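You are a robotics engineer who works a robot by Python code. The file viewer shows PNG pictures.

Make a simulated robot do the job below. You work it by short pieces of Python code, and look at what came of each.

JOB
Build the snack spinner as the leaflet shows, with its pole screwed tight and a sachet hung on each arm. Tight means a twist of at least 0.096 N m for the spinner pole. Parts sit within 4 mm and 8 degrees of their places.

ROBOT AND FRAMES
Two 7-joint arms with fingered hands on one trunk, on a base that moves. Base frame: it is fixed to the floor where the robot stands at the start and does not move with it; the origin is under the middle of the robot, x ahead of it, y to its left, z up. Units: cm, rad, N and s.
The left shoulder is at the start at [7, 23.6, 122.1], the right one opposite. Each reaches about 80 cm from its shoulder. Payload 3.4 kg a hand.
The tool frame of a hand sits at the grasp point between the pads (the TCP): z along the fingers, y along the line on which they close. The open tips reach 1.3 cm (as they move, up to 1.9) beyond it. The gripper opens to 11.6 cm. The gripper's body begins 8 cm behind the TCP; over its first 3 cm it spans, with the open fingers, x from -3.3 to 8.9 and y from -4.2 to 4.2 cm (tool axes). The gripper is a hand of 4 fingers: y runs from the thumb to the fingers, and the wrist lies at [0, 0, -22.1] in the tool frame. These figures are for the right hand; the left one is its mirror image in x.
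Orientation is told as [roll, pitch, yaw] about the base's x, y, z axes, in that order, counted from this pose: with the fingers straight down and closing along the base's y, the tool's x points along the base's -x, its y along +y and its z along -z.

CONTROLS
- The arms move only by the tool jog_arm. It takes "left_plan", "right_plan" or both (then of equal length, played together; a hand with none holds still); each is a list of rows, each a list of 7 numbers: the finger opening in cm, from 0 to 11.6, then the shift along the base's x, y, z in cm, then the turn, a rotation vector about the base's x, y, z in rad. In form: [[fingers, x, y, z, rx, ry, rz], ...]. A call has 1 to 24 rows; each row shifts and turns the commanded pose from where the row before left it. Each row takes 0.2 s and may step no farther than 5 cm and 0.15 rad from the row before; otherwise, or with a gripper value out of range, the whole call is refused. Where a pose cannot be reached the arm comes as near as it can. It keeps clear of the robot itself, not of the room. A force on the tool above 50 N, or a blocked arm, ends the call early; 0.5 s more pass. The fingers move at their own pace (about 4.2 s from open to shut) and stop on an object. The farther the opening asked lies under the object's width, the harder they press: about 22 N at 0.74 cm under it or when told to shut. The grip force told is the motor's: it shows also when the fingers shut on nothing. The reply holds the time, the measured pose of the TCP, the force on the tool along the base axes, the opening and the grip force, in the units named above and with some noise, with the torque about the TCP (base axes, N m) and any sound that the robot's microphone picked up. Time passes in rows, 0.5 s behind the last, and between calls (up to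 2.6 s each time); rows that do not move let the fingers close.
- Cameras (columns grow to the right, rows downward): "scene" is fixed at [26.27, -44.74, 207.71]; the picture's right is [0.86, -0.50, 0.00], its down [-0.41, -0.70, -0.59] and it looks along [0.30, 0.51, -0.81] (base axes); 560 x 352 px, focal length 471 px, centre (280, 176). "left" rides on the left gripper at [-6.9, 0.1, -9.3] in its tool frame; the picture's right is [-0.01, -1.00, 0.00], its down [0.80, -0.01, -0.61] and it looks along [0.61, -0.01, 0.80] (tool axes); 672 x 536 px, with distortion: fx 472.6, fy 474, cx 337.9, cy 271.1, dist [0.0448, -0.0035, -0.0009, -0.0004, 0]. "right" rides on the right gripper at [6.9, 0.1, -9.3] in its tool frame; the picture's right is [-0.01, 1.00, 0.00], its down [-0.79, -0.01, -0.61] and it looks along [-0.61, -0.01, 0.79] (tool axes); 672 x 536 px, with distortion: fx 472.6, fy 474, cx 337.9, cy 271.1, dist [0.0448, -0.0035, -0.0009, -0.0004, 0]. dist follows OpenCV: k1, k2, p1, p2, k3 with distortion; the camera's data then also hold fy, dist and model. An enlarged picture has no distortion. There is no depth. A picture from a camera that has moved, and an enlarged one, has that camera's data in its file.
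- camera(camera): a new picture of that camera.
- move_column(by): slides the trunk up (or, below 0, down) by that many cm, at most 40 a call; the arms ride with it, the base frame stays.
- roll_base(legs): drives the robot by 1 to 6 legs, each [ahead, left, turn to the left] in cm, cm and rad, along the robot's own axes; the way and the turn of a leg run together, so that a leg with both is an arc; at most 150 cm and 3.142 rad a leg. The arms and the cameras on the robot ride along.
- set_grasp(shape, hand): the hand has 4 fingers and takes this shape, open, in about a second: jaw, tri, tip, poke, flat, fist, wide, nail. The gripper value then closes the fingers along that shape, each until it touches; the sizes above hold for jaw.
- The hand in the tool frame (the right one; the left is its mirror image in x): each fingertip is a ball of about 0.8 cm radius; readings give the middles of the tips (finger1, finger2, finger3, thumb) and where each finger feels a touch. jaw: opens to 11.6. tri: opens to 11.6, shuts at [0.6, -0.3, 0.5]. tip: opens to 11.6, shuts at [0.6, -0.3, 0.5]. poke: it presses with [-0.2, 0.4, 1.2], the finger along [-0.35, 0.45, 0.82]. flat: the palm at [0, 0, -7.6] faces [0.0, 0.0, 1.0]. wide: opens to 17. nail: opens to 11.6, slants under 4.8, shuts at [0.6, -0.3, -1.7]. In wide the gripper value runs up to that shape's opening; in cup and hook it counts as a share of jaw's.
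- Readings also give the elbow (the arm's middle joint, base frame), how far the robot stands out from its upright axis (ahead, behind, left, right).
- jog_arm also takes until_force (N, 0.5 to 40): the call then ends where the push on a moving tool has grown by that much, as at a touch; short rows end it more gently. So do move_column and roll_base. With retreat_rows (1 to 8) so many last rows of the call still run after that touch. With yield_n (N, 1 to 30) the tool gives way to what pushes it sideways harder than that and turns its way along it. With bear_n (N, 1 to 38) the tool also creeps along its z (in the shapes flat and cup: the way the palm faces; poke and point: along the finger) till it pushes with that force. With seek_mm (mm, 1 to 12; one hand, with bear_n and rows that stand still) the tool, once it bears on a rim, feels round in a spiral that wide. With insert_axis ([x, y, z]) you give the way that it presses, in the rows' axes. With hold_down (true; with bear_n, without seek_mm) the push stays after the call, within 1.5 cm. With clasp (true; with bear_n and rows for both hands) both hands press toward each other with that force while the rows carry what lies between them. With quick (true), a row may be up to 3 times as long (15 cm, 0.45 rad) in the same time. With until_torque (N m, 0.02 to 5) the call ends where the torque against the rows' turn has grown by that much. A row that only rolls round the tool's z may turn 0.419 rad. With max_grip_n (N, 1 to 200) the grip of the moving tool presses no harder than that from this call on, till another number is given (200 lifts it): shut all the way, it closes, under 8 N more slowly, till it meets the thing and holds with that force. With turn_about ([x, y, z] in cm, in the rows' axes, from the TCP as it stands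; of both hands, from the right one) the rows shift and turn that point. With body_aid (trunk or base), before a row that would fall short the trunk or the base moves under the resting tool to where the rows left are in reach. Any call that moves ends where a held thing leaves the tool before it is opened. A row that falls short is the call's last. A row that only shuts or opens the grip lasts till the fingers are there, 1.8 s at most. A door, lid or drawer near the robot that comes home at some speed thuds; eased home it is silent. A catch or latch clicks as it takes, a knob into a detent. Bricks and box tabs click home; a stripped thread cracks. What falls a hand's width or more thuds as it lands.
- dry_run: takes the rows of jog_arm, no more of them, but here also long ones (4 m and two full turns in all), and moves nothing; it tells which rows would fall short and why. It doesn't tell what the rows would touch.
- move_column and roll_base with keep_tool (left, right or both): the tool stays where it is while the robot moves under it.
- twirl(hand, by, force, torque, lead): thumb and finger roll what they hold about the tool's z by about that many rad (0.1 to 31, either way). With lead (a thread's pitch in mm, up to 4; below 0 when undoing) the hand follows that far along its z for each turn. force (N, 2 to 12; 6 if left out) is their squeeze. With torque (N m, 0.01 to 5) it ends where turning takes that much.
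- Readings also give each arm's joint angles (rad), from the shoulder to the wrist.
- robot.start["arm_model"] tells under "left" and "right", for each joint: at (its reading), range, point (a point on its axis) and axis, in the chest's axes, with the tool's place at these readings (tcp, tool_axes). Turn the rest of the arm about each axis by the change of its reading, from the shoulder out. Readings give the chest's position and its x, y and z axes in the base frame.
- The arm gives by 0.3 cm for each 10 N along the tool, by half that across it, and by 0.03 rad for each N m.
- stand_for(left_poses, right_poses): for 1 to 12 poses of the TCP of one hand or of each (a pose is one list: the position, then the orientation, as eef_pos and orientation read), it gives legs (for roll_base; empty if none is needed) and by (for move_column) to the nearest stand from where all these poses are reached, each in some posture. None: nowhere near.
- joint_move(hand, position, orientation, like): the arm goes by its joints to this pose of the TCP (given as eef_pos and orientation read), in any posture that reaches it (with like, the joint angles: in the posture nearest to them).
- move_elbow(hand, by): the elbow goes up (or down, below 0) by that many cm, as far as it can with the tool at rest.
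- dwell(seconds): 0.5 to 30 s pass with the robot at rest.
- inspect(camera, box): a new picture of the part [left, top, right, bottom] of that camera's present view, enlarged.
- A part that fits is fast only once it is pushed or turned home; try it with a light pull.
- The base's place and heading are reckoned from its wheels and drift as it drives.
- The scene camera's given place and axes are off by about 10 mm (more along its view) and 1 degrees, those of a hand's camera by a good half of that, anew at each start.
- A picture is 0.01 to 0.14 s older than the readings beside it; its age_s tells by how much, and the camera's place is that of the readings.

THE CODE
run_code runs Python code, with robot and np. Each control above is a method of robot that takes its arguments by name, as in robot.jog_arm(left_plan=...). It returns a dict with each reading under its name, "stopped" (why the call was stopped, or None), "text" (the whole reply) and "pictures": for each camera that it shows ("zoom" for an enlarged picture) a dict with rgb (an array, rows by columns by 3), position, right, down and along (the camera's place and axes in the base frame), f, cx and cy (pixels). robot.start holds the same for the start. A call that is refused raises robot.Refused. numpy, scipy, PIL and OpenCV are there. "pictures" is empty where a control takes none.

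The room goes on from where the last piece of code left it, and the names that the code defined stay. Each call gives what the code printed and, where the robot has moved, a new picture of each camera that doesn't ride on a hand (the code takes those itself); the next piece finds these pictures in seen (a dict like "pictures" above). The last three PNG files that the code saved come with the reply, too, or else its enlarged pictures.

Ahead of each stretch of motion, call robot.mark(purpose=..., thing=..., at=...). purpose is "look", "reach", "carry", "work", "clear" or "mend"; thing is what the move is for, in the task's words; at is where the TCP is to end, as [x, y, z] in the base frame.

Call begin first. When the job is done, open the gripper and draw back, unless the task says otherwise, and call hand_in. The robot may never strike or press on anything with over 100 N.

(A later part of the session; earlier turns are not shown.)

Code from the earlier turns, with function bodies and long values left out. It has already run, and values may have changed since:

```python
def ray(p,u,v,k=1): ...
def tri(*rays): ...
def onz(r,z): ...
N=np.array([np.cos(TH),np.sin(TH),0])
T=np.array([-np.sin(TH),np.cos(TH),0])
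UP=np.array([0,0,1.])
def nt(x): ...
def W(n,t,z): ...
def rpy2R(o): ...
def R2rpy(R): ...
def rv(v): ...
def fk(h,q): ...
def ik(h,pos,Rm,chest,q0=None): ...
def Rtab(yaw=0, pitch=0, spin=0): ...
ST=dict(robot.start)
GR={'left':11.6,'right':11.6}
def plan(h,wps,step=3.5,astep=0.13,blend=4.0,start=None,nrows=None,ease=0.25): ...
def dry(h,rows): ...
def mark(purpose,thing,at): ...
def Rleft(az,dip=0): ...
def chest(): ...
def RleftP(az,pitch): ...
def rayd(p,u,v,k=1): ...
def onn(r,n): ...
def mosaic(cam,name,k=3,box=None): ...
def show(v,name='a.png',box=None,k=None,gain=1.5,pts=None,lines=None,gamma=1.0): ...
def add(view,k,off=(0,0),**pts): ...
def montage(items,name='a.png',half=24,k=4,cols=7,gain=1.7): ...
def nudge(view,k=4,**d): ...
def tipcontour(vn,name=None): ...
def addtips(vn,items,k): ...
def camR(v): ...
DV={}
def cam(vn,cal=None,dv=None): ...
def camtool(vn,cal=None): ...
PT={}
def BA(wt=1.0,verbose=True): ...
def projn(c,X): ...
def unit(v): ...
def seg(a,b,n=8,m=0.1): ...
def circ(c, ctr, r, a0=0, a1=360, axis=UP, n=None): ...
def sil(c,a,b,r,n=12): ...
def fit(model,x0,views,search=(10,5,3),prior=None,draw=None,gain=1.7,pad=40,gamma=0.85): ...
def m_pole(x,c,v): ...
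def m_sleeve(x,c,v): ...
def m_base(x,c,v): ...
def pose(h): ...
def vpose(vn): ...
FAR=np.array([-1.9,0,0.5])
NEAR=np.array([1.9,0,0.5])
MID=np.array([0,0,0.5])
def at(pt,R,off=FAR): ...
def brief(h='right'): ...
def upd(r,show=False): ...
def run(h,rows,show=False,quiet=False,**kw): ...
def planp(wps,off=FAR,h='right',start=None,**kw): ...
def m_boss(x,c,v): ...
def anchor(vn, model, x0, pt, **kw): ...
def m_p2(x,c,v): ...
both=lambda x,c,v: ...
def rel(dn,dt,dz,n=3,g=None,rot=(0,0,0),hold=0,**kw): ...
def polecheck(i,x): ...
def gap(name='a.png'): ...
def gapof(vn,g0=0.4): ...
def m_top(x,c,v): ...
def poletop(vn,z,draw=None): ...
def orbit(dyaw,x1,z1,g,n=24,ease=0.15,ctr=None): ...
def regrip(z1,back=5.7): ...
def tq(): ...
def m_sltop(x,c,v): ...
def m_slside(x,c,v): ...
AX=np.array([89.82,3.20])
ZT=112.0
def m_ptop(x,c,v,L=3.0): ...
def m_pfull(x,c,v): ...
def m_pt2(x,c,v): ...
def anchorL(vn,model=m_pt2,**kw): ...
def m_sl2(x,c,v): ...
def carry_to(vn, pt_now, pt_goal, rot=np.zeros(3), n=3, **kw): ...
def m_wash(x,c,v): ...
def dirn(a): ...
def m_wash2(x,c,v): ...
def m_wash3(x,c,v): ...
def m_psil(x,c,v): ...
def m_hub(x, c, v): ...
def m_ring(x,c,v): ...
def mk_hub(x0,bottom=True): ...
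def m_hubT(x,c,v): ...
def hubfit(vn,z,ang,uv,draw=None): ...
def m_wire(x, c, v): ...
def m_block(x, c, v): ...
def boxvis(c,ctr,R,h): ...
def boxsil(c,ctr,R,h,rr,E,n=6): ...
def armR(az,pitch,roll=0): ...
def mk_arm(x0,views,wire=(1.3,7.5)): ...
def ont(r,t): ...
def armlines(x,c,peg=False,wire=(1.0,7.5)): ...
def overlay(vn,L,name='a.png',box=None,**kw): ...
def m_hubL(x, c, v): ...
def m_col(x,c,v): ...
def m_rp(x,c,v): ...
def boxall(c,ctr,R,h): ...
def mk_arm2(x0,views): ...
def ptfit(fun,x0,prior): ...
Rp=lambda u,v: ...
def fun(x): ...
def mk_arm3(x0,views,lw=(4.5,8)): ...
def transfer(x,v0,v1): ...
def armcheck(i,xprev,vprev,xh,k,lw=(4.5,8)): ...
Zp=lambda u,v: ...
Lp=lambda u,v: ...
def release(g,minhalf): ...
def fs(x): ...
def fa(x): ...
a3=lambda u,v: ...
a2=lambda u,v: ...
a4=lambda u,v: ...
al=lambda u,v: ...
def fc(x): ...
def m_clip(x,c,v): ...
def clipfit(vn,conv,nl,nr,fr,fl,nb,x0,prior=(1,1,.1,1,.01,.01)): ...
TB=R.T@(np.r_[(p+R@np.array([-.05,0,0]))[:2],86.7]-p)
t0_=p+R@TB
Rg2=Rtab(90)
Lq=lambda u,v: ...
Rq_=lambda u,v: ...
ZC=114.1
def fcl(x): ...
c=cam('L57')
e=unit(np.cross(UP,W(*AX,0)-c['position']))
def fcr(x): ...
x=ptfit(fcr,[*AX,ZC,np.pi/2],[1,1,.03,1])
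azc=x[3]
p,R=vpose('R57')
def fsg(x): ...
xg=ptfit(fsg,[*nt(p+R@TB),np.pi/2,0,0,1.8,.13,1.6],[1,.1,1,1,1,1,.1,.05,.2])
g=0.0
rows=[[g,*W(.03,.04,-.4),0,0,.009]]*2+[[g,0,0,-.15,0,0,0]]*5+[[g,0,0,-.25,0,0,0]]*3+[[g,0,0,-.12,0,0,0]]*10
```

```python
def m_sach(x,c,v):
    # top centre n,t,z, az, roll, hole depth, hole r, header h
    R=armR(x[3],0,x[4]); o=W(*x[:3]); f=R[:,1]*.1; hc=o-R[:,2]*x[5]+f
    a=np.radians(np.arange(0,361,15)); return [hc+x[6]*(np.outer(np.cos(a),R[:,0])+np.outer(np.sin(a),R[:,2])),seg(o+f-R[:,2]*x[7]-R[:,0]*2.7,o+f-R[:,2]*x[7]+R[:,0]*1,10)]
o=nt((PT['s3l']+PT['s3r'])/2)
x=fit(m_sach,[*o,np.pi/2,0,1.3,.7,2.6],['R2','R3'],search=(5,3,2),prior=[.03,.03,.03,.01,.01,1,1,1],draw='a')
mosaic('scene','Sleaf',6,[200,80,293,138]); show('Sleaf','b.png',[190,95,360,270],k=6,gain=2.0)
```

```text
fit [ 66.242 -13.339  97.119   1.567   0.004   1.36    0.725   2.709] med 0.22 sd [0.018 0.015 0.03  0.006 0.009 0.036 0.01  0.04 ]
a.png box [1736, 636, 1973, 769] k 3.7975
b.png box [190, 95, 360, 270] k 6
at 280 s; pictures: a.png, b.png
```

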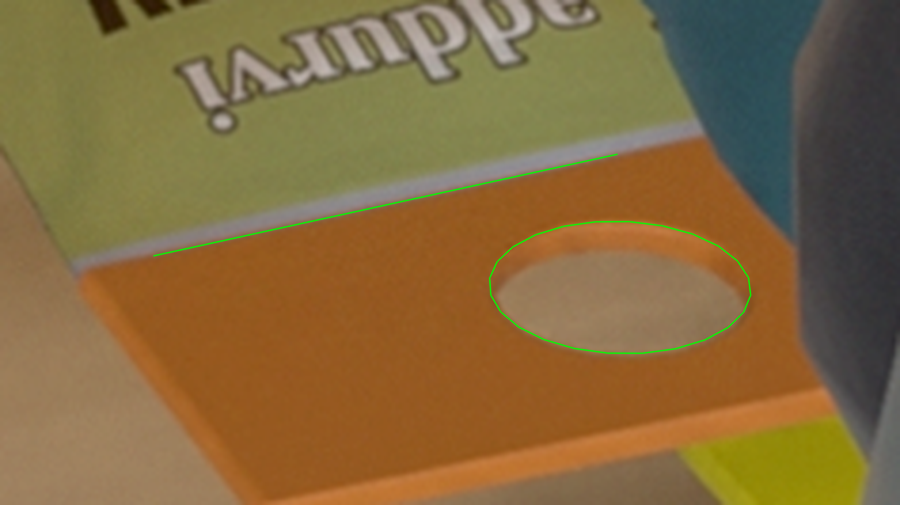

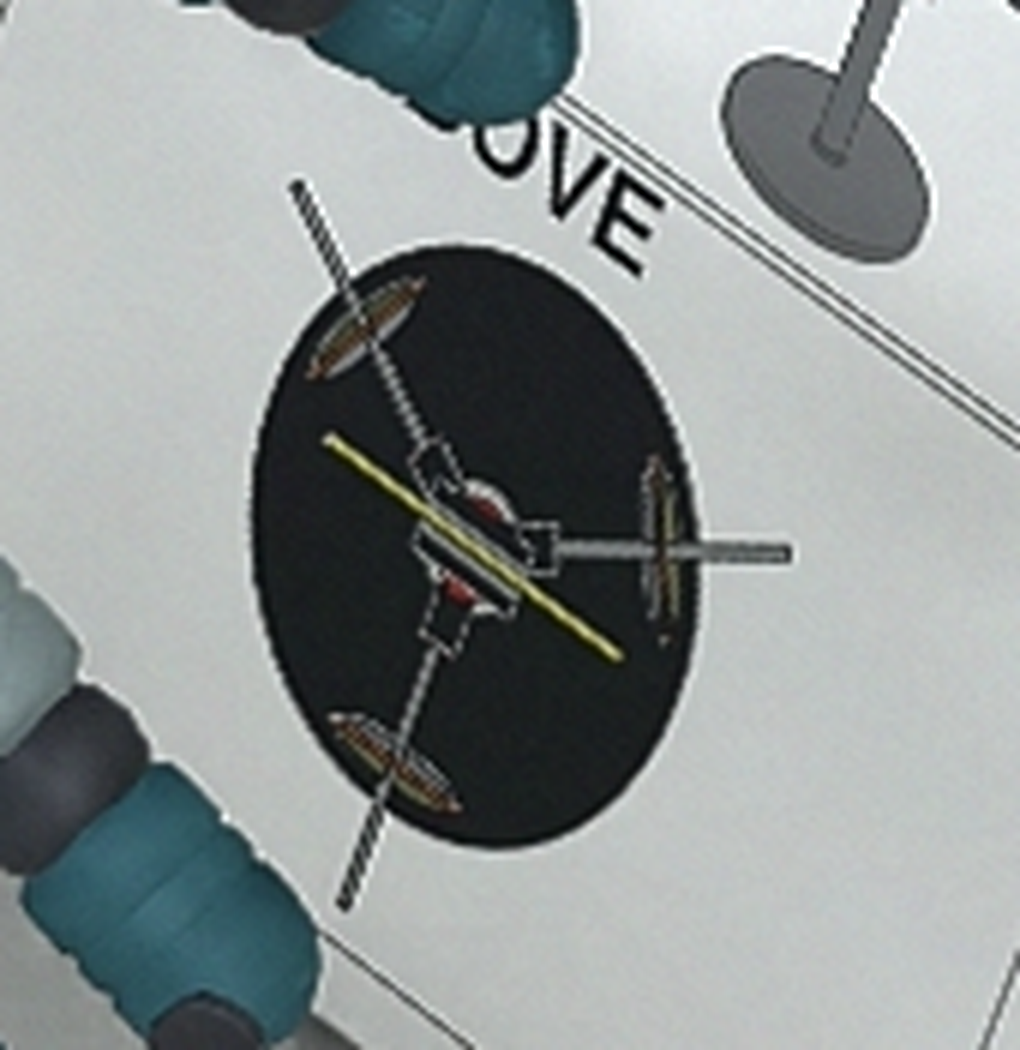

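```python
p,R=pose('right'); m0=p+R@MID; mark('clear','sign',p-T*10)
release(3.2,1.9)
SA={i:(PT[f's{i}l']+PT[f's{i}r'])/2+UP*.08 for i in(1,2,3)}; Rv=Rtab(89.8)
mark('reach','sachet',SA[1]-UP*.9)
rows=planp([(m0+W(0,-11.5,1),R),(W(78,-7,116),Rv),(SA[1]+UP*9,Rv),(SA[1]+UP*2,Rv,2.4)],MID,blend=3); print(len(rows)); dry('right',rows)
r=run('right',rows)
mosaic('right','R59',3,[224,0,448,400]); show('R59','a.png',gain=1.6)
mosaic('left','L59',4,[200,130,530,460]); show('L59','b.png',gain=1.6)
mosaic('scene','S59',6,[280,80,400,180]); show('S59','c.png',gain=1.6)
```

```text
right t 281.6 nt [ 89.77   3.11 118.08] rpy [0.005, 0.0, 1.854] F [-0.2, 0.0, 0.0] mean [-0.14, -0.48, 1.05] Tq [-0.01, 0.03, 0.01] w 3.24 gf 0.0 q [1.477, 0.482, -1.283, 1.063, -1.766, 1.742, 0.524] 
   tips [[1.87, 2.41, 0.54], [-1.88, 2.4, 0.52], [-1.93, -2.45, 0.42], [1.9, -2.44, 0.38]] touch None
19
every row is in reach
right fingertips at the last pose, as now bent (base frame): [[61.6, 17.2, 99.3], [60.7, 20.9, 99.3], [65.3, 22.1, 99.4], [66.3, 18.4, 99.4]]
right t 285.9 nt [66.23  2.49 99.75] rpy [0.002, -0.003, 1.829] F [-0.5, 0.5, -0.4] mean None Tq [0.01, 0.02, 0.0] w 2.37 gf 0.1 q [0.977, 1.07, -1.461, 2.122, -2.033, 1.372, 1.08] 
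   tips [[1.89, 1.96, 0.38], [-1.88, 2.04, 0.59], [-1.92, -2.05, 0.45], [1.87, -2.03, 0.44]] touch None
a.png box [0, 0, 672, 1200] k 0.8933
b.png box [0, 0, 1320, 1320] k 0.8121
c.png box [0, 0, 720, 600] k 1.7867
at 286 s; pictures: scene, a.png, b.png, c.png
```

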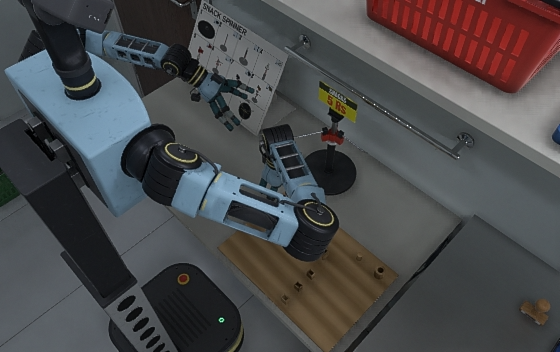

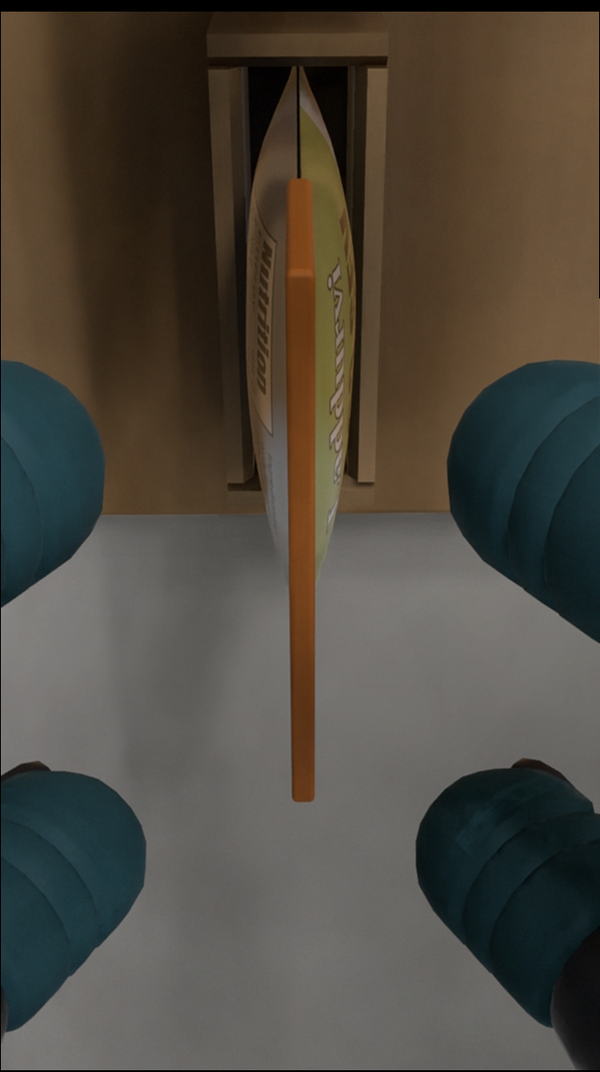

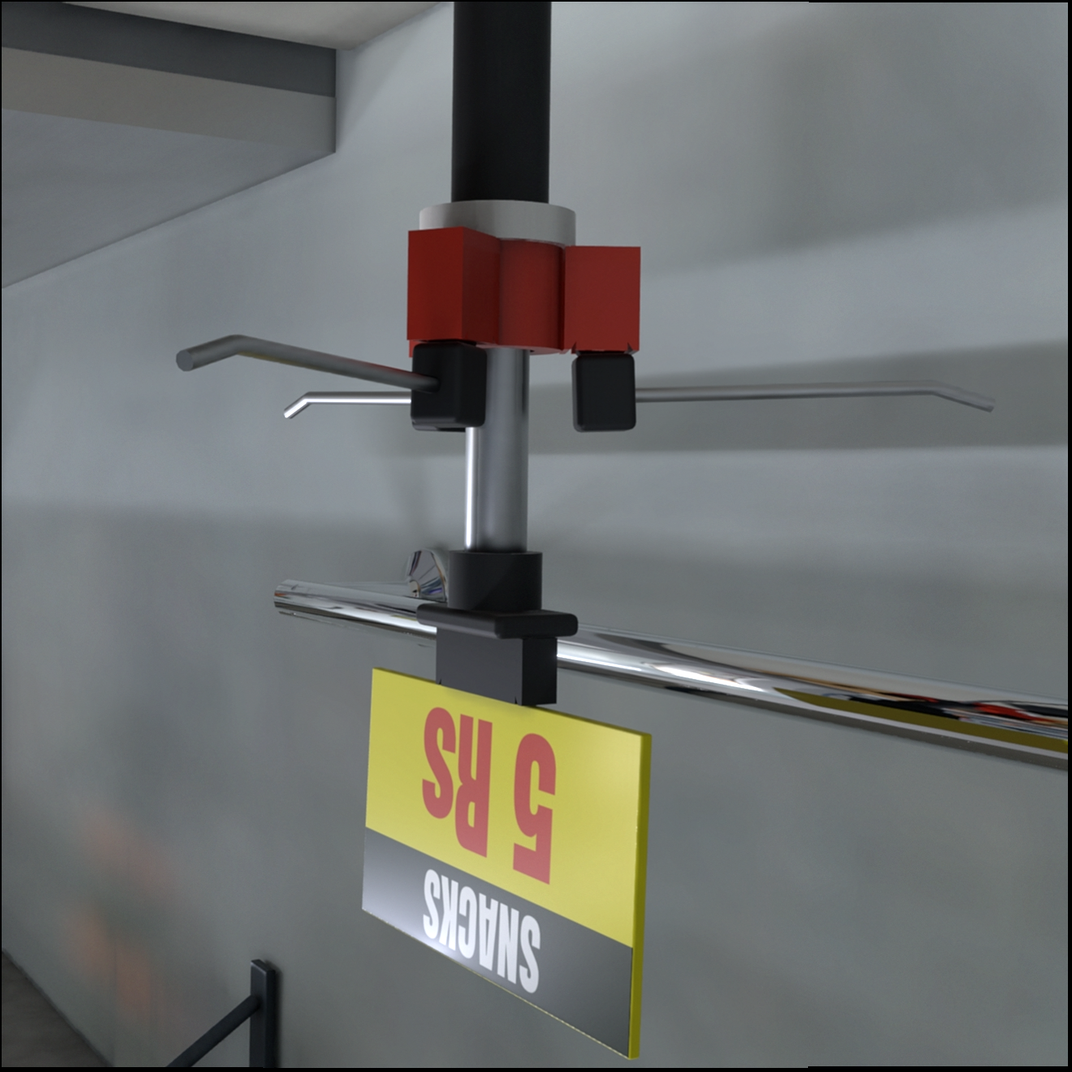

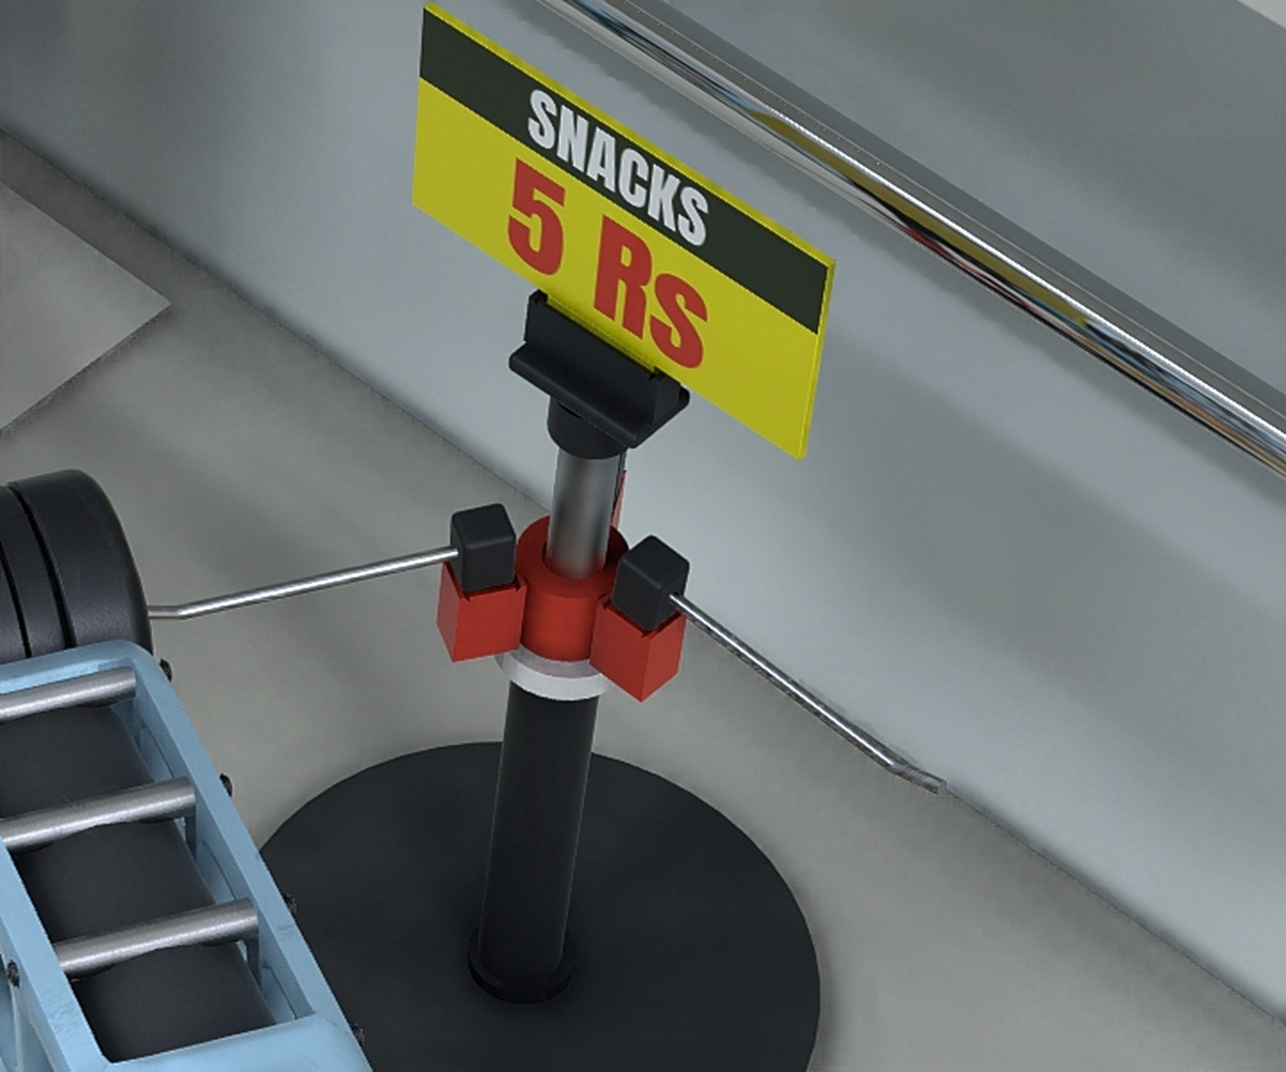

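```python
def m_cup(x,c,v):
    e=unit(np.cross(UP,W(*AX,0)-c['position'])); o=W(*AX,x[1])+e*x[0]
    return sil(c,o+UP*108.2,o+UP*110.2,.79,10)+[circ(c,o+UP*101.88,2.0,-50,50)]
def anchorL(vn,model=m_cup,x0=(.2,-.1),**kw):
    DV.pop(vn,None); x=fit(model,list(x0),[vn],search=(12,6,3),**kw); c=cam(vn); pt=W(*AX,ZT); e=unit(np.cross(UP,pt-c['position']))
    DV[vn]=np.r_[-e*x[0]-UP*x[1],0,0,0]
anchorL('L59')
def oncyl(r,rad,near=True):
    o,d=r; q=(o-W(*AX,0))[:2]; a=d[:2]@d[:2]; b=q@d[:2]; s=(-b+(-1 if near else 1)*np.sqrt(b*b-a*(q@q-rad*rad)))/a; return o+d*s
def pol(x): q=nt(x)-np.r_[AX,0]; return np.array([np.hypot(q[0],q[1]),np.degrees(np.arctan2(q[1],q[0]))%360,q[2]])
def onaz(r,az):
    o,d=r; w=dirn(np.radians(az+90)); return o+d*((W(*AX,0)-o)@w)/(d@w)
c=cam('L59');k=.8121
print('side',[pol(onaz(ray(c,*uv,k),30)) for uv in((636,394),(926,386),(993,405))])
print('front',pol(oncyl(ray(c,185,360,k),12.45)),pol(oncyl(ray(c,240,345,k),10.9)))
print('right',pol(oncyl(ray(c,286,414,k),12.45,False)),pol(oncyl(ray(c,309,398,k),10.9,False)))
def sachpose(vn,near,far,k):
    c=cam(vn); f=lambda z:(onz(ray(c,*near,k),z),onz(ray(c,*far,k),z))
    from scipy.optimize import brentq
    z=brentq(lambda z:np.linalg.norm(np.subtract(*f(z)))-5.52,90,c['position'][2]-1); a,b=f(z); u=unit(b-a)
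    return (a+b)/2,np.degrees(np.arctan2(u@T,u@N))
mid,az=sachpose('R59',(301,272),(303,801),.8933); print(nt(mid),az)
assert abs(mid[2]-97.2)<.3
r=run('right',planp([(mid-UP*1.45,Rtab(az),1.8)],MID,step=1.3,start=vpose('R59')))
mosaic('right','R60',3,[224,0,448,450]); show('R60','a.png',gain=1.6,k=.6)
r=run('right',[[0.0,0,0,0,0,0,0]]*2,max_grip_n=10)
mosaic('right','R61',3,[224,0,448,450]); show('R61','b.png',gain=1.6)
```

```text
fit [ 0.286 -0.094] med 0.47 sd [0.01  0.008]
side [array([  3.487,  30.   , 106.399]), array([ 10.831,  30.   , 106.065]), array([ 12.532,  30.   , 106.517])]
front [ 12.45  148.941 106.544] [ 10.9   148.566 106.138]
right [ 12.45  267.888 106.645] [ 10.9   268.132 106.18 ]
[66.347  2.637 97.231] 89.4148913177944
right t 287.2 nt [66.07  2.53 96.58] rpy [0.002, 0.0, 1.827] F [-0.2, 0.1, 0.0] mean None Tq [-0.04, -0.01, -0.02] w 1.64 gf 0.1 q [0.922, 1.035, -1.492, 2.056, -2.098, 1.307, 1.079] 
   tips [[1.92, 1.58, 0.38], [-1.95, 1.53, 0.39], [-1.9, -1.58, 0.43], [1.91, -1.73, 0.47]] touch None
a.png box [0, 0, 672, 1350] k 0.6
right t 289.2 nt [66.07  2.52 96.58] rpy [0.002, -0.002, 1.827] F [0.4, 0.6, -0.1] mean [0.16, 0.05, 0.13] Tq [0.04, 0.0, 0.05] w 0.0 gf 9.7 q [0.922, 1.035, -1.492, 2.056, -2.098, 1.307, 1.077] 
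   tips [[1.93, 0.83, 0.47], [-1.91, 0.76, 0.36], [-1.99, -0.64, 0.42], [1.88, -0.61, 0.46]] touch [[1.87, 0.17, 0.43], [-1.77, 0.08, 0.48], [-1.92, -0.11, 0.45], [1.91, -0.03, 0.47]]
b.png box [0, 0, 672, 1350] k 0.7941
at 289 s; pictures: scene, a.png, b.png
```

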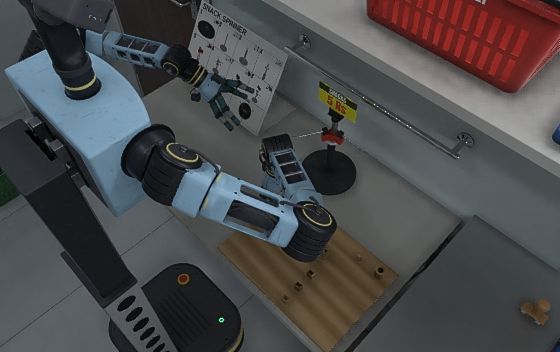

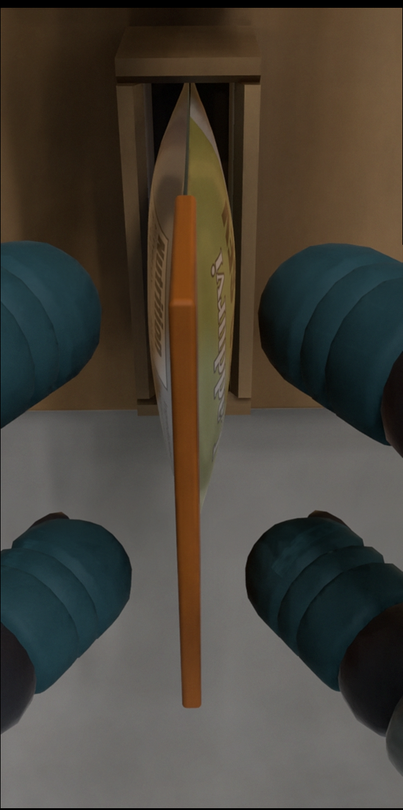

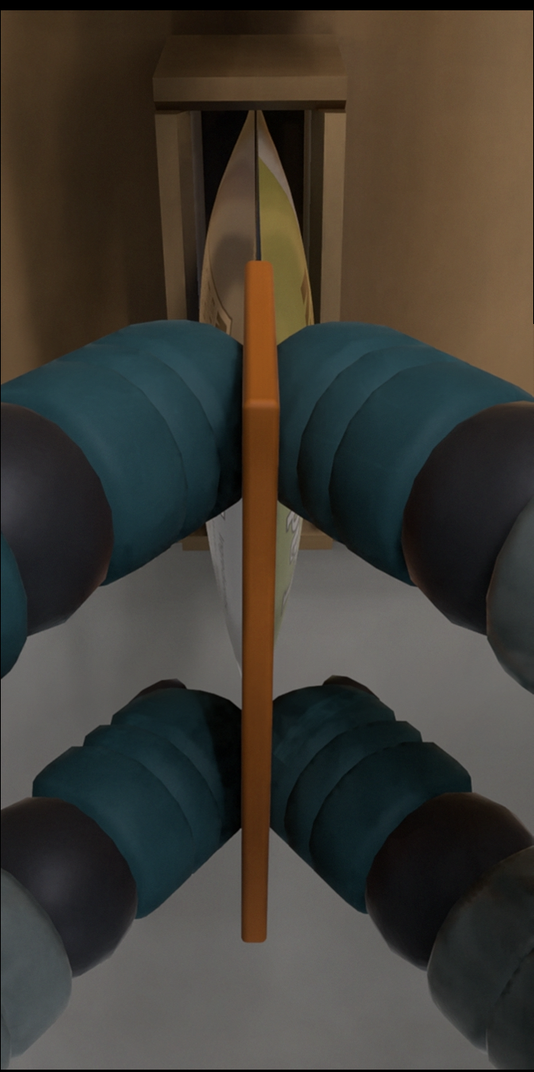

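```python
print(FAR,NEAR,MID,GR)
brief()
```

```text
[-1.9  0.   0.5] [1.9 0.  0.5] [0.  0.  0.5] {'left': 11.6, 'right': 0.0}
right t 289.2 nt [66.07  2.52 96.58] rpy [0.002, -0.002, 1.827] F [0.4, 0.6, -0.1] mean [0.16, 0.05, 0.13] Tq [0.04, 0.0, 0.05] w 0.0 gf 9.7 q [0.922, 1.035, -1.492, 2.056, -2.098, 1.307, 1.077] 
   tips [[1.93, 0.83, 0.47], [-1.91, 0.76, 0.36], [-1.99, -0.64, 0.42], [1.88, -0.61, 0.46]] touch [[1.87, 0.17, 0.43], [-1.77, 0.08, 0.48], [-1.92, -0.11, 0.45], [1.91, -0.03, 0.47]]
at 289 s; pictures: none, as the robot has not moved
```

```python
mosaic('scene','S70',3); show('S70','a.png',gain=1.2)
mosaic('left','L70',2); show('L70','b.png')
mosaic('right','R70',2); show('R70','c.png')
```

```text
a.png box [0, 0, 1680, 1056] k 0.8
b.png box [0, 0, 1344, 1072] k 1.0
c.png box [0, 0, 1344, 1072] k 1.0
at 289 s; pictures: a.png, b.png, c.png
```

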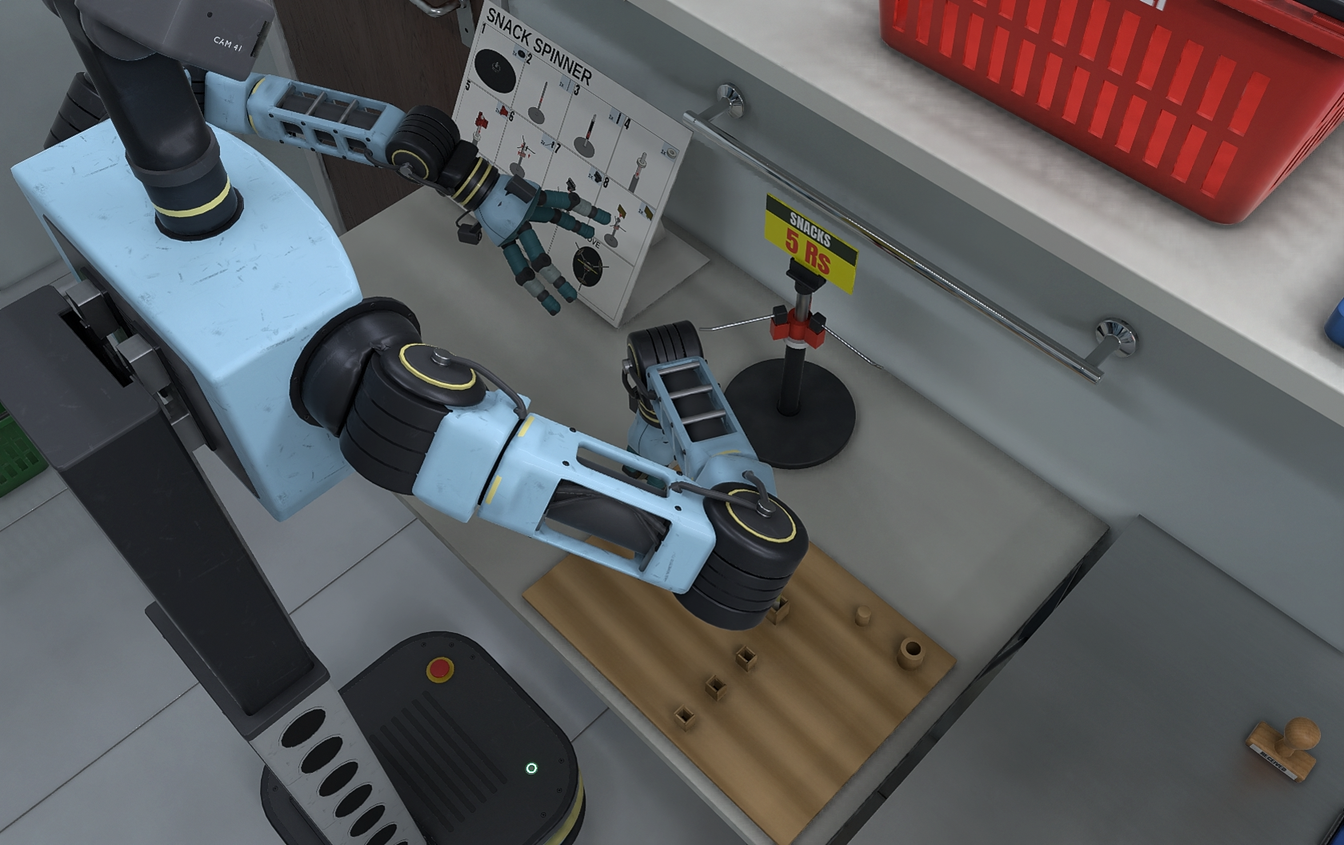

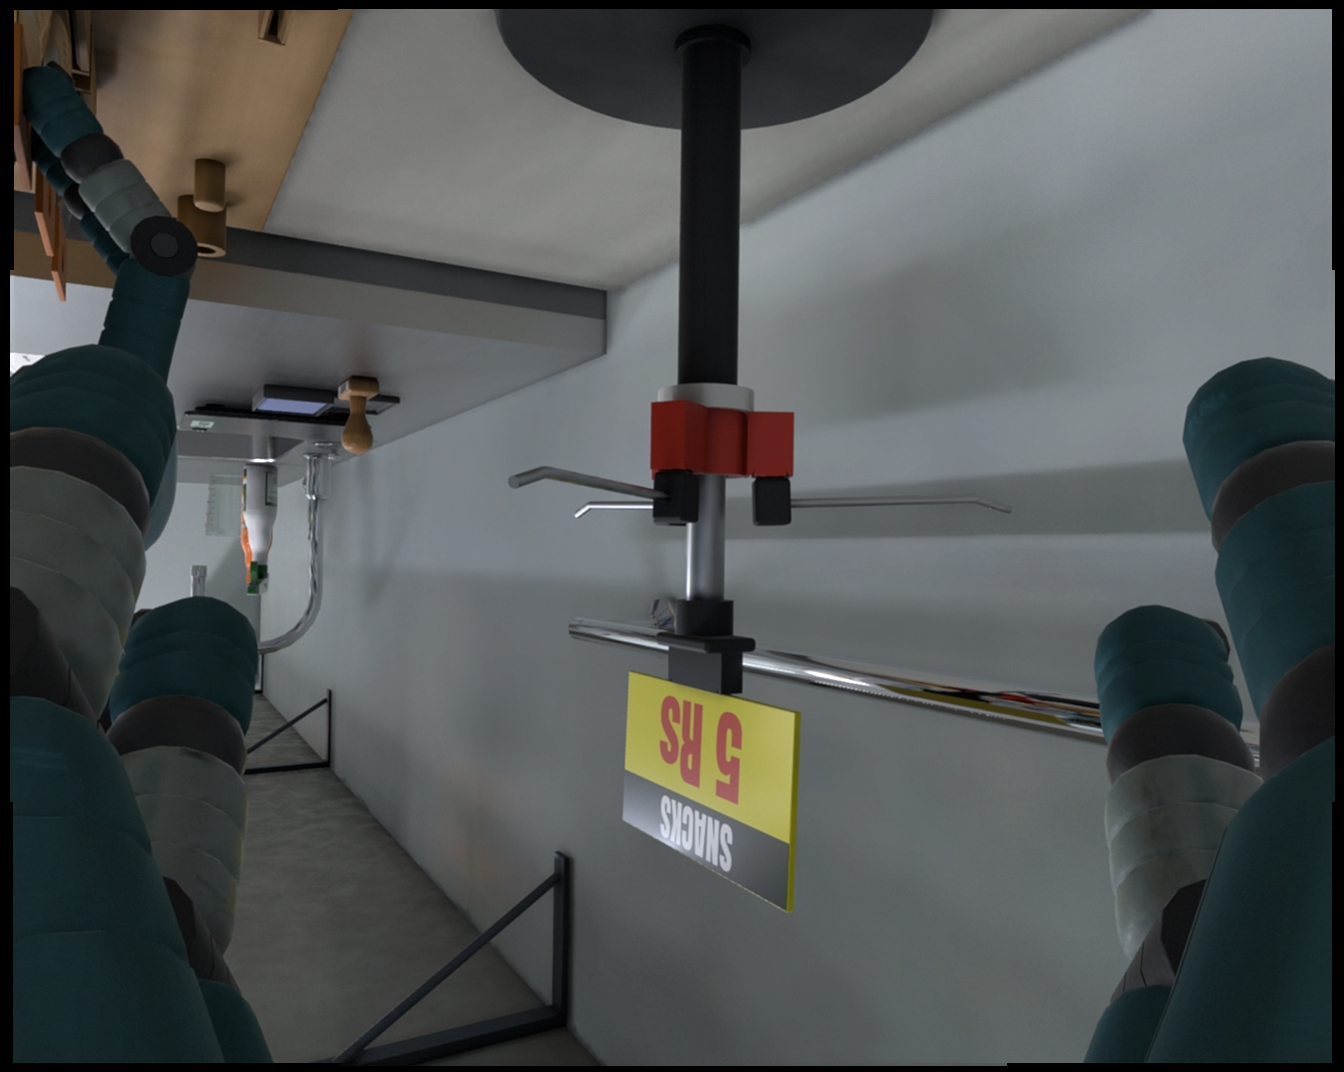

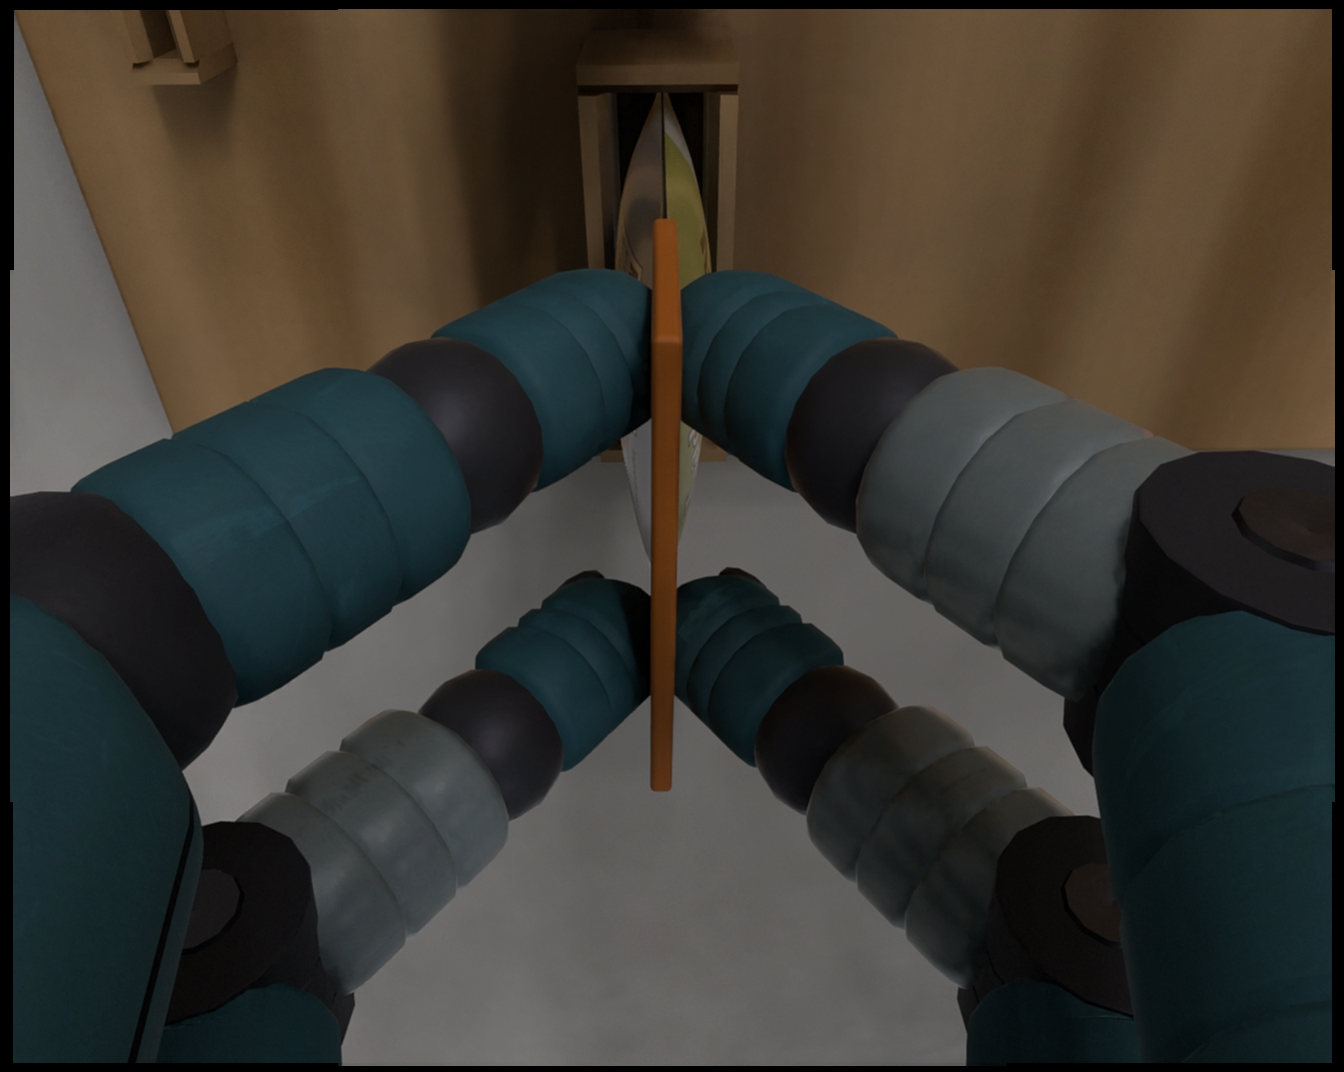

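```python
def cyl(r,az,z): return W(*AX,0)+dirn(np.radians(az))*r+UP*z
def Rarm(A,phi=0,lean=0):
    # lean: top of the hand leans radially outward
    return rv(dirn(np.radians(A+90))*np.radians(lean))@Rtab(A-90,phi)
m,az=sachpose('R61',(262,403),(254,941),.7941); p,R=vpose('R61'); HO=R.T@(m-UP*1.36-p); print(nt(m),az,HO)
m,az=sachpose('R70',(667,339),(661,789),1); p,R=vpose('R70'); print(nt(m),az,R.T@(m-UP*1.36-p))
A=148.8; Rg=Rarm(A,0,6); print((Rg@[0,0,-10])@dirn(np.radians(A)))
h0=p+R@HO
rows=planp([(h0+UP*5.5,R),(cyl(18.5,A,106.3),Rg),(cyl(13.8,A,106.55),Rg)],HO,step=2.2,blend=2.2)
print(len(rows)); dry('right',rows)
q=p.copy()
for r_ in rows: q=q+r_[1:4]; print(nt(q).round(1),pol(q).round(1))
```

```text
[66.169  2.667 97.233] 88.08125535599154 [-0.035  0.076  0.389]
[66.174  2.686 97.204] 88.12794935368329 [-0.054  0.07   0.418]
1.0452846326765346
15
every row is in reach
right fingertips at the last pose, as now bent (base frame): [[71.4, 28.5, 106.6], [72.6, 32.1, 106.6], [73.8, 31.8, 106.8], [72.8, 28.1, 106.8]]
[66.2  2.6 96.5] [ 23.6 181.4  96.5]
[66.2  2.6 97.4] [ 23.6 181.4  97.4]
[66.2  2.6 98.8] [ 23.6 181.4  98.8]
[ 66.3   2.8 100.7] [ 23.5 181.1 100.7]
[ 67.    3.6 102.1] [ 22.9 179.1 102.1]
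[ 68.1   5.  102.9] [ 21.8 175.1 102.9]
[ 69.3   6.6 103.7] [ 20.8 170.6 103.7]
[ 70.5   8.2 104.5] [ 19.9 165.6 104.5]
[ 71.7   9.7 105.2] [ 19.3 160.1 105.2]
[ 72.9  11.3 106. ] [ 18.7 154.4 106. ]
[ 74.3  12.1 106.6] [ 17.9 150.3 106.6]
[ 75.9  11.6 106.8] [ 16.3 148.9 106.8]
[ 77.1  10.9 106.9] [ 14.9 148.9 106.9]
[ 77.8  10.4 106.9] [ 14.  148.9 106.9]
[ 78.   10.3 106.9] [ 13.8 148.9 106.9]
at 289 s; pictures: scene
```

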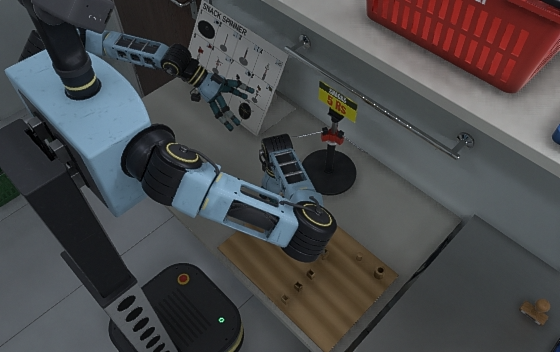

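```python
HO=np.array([-.04,.075,.45])
goal=cyl(13.8,A,106.55)
mark('carry','sachet',at(goal,Rg,HO))
p,R=pose('right'); print(nt(p))
h0=p+R@HO
rows=planp([(h0+UP*5.5,R),(cyl(18.5,A,106.3),Rg),(goal,Rg)],HO,step=2.2,blend=2.2,start=(p,R))
run('right',rows)
mosaic('left','L71',4,[140,130,470,460]); show('L71','a.png')
mosaic('right','R71',2); show('R71','b.png')
```

```text
[66.245  2.631 96.262]
right t 292.8 nt [ 78.02  10.3  107.19] rpy [-0.105, 0.005, 1.285] F [-0.3, -0.1, -0.6] mean None Tq [0.0, 0.01, 0.01] w 0.0 gf 9.3 q [1.168, 0.639, -1.337, 1.761, -1.995, 1.621, 1.609] 
   tips [[1.93, 0.83, 0.47], [-1.91, 0.76, 0.36], [-1.83, -0.7, 0.47], [1.88, -0.61, 0.46]] touch [[1.93, 0.29, 0.39], [-1.82, 0.03, 0.48], [-1.93, -0.1, 0.36], [1.86, -0.01, 0.47]]
a.png box [0, 0, 1320, 1320] k 0.8121
b.png box [0, 0, 1344, 1072] k 1.0
at 293 s; pictures: scene, a.png, b.png
```

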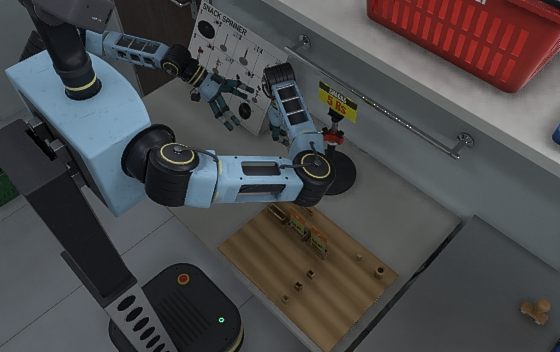

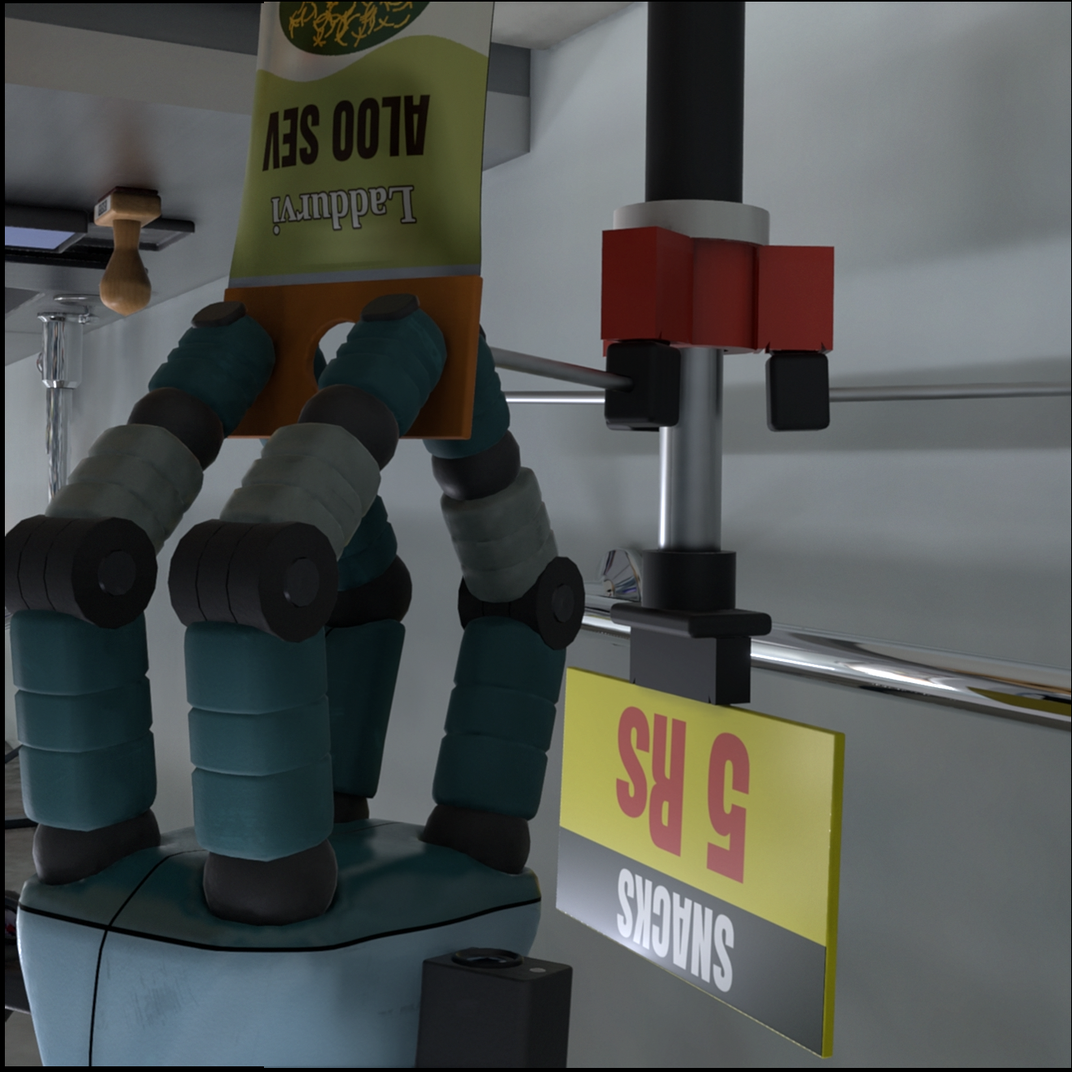

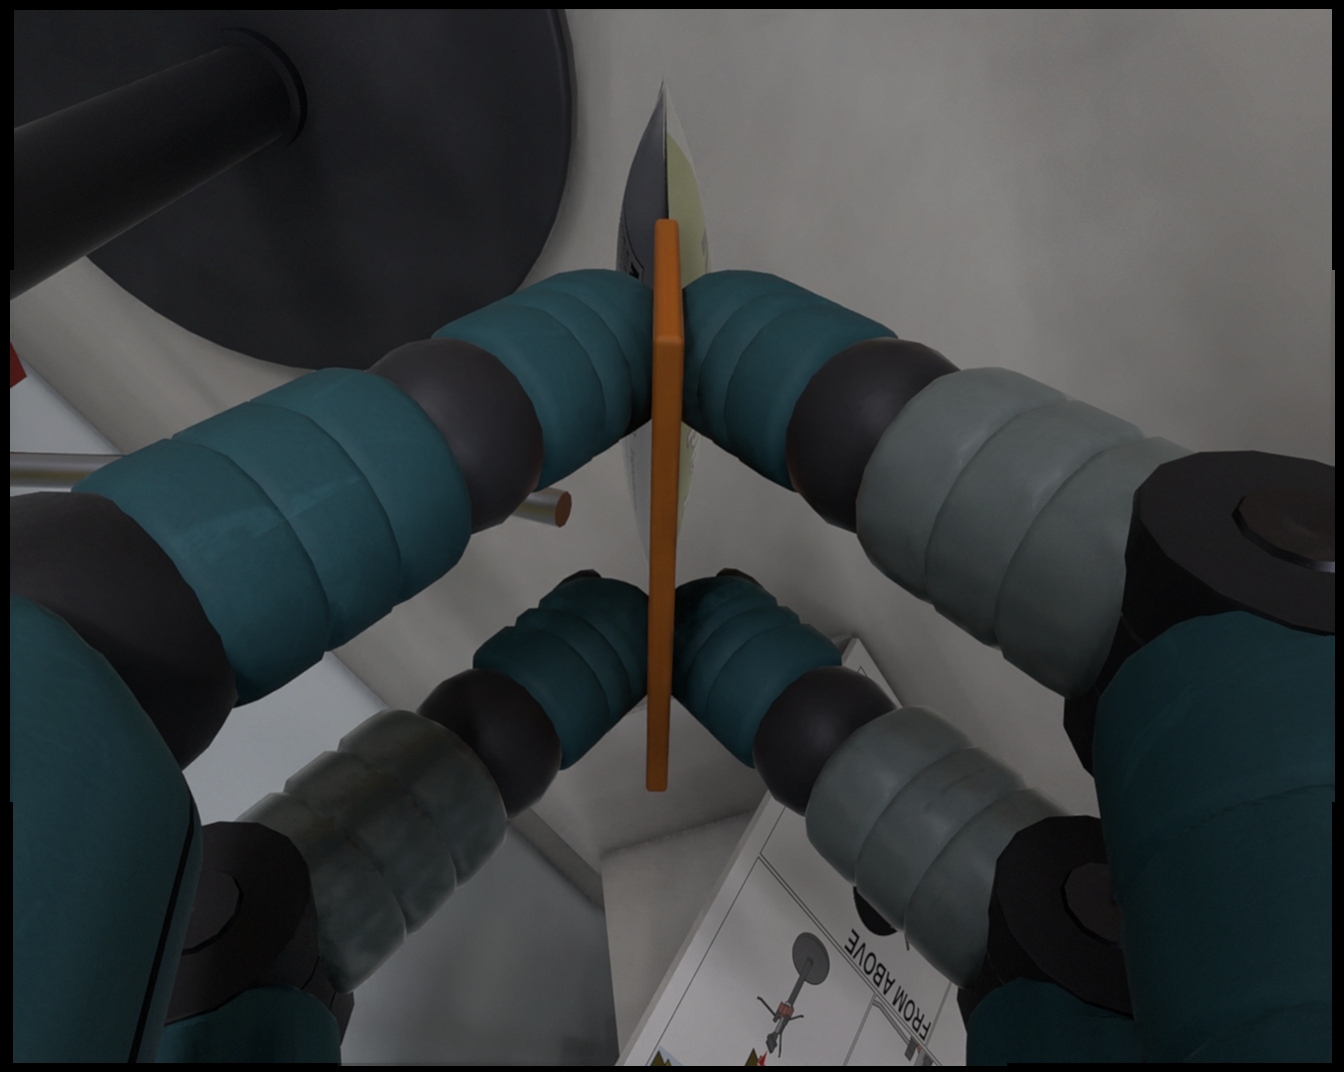

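```python
anchorL('L71'); anchorL('L70')
tip,e=tri(ray(cam('L70'),515,481),ray(cam('R71'),564,509)); print('tip',pol(tip),e)
p,R=vpose('R71'); hc=p+R@HO; print('hole by tool',pol(hc))
def sach_lines(hc,R):
    a=np.linspace(0,2*np.pi,40); X=R[:,0]; Z=R[:,2]; Y=R[:,1]; f=hc+Y*.11
    return [f+.725*(np.outer(np.cos(a),X)+np.outer(np.sin(a),Z)),np.array([f+X*sx*2.76+Z*sz for sx,sz in[(1,-1.36),(1,1.36),(-1,1.36),(-1,-1.36),(1,-1.36)]])]
def wire(A,dz=0): return np.array([cyl(3.5,A,106.4+dz),cyl(10.85,A,106.14+dz),cyl(12.5,A,106.54+dz)])
overlay('L71',sach_lines(hc,R)+[wire(A)],'a.png',[230,280,830,620])
overlay('R71',sach_lines(hc,R)+[wire(A)],'b.png',[0,180,900,850])
```

```text
fit [ 0.281 -0.092] med 0.5 sd [0.01  0.008]
fit [ 0.285 -0.095] med 0.25 sd [0.013 0.017]
tip [ 12.682 147.766 106.559] [0.016, 0.016]
hole by tool [ 13.808 148.087 106.756]
a.png box [230, 280, 830, 620] k 2.24
b.png box [0, 180, 900, 850] k 1.4933
at 293 s; pictures: a.png, b.png
```

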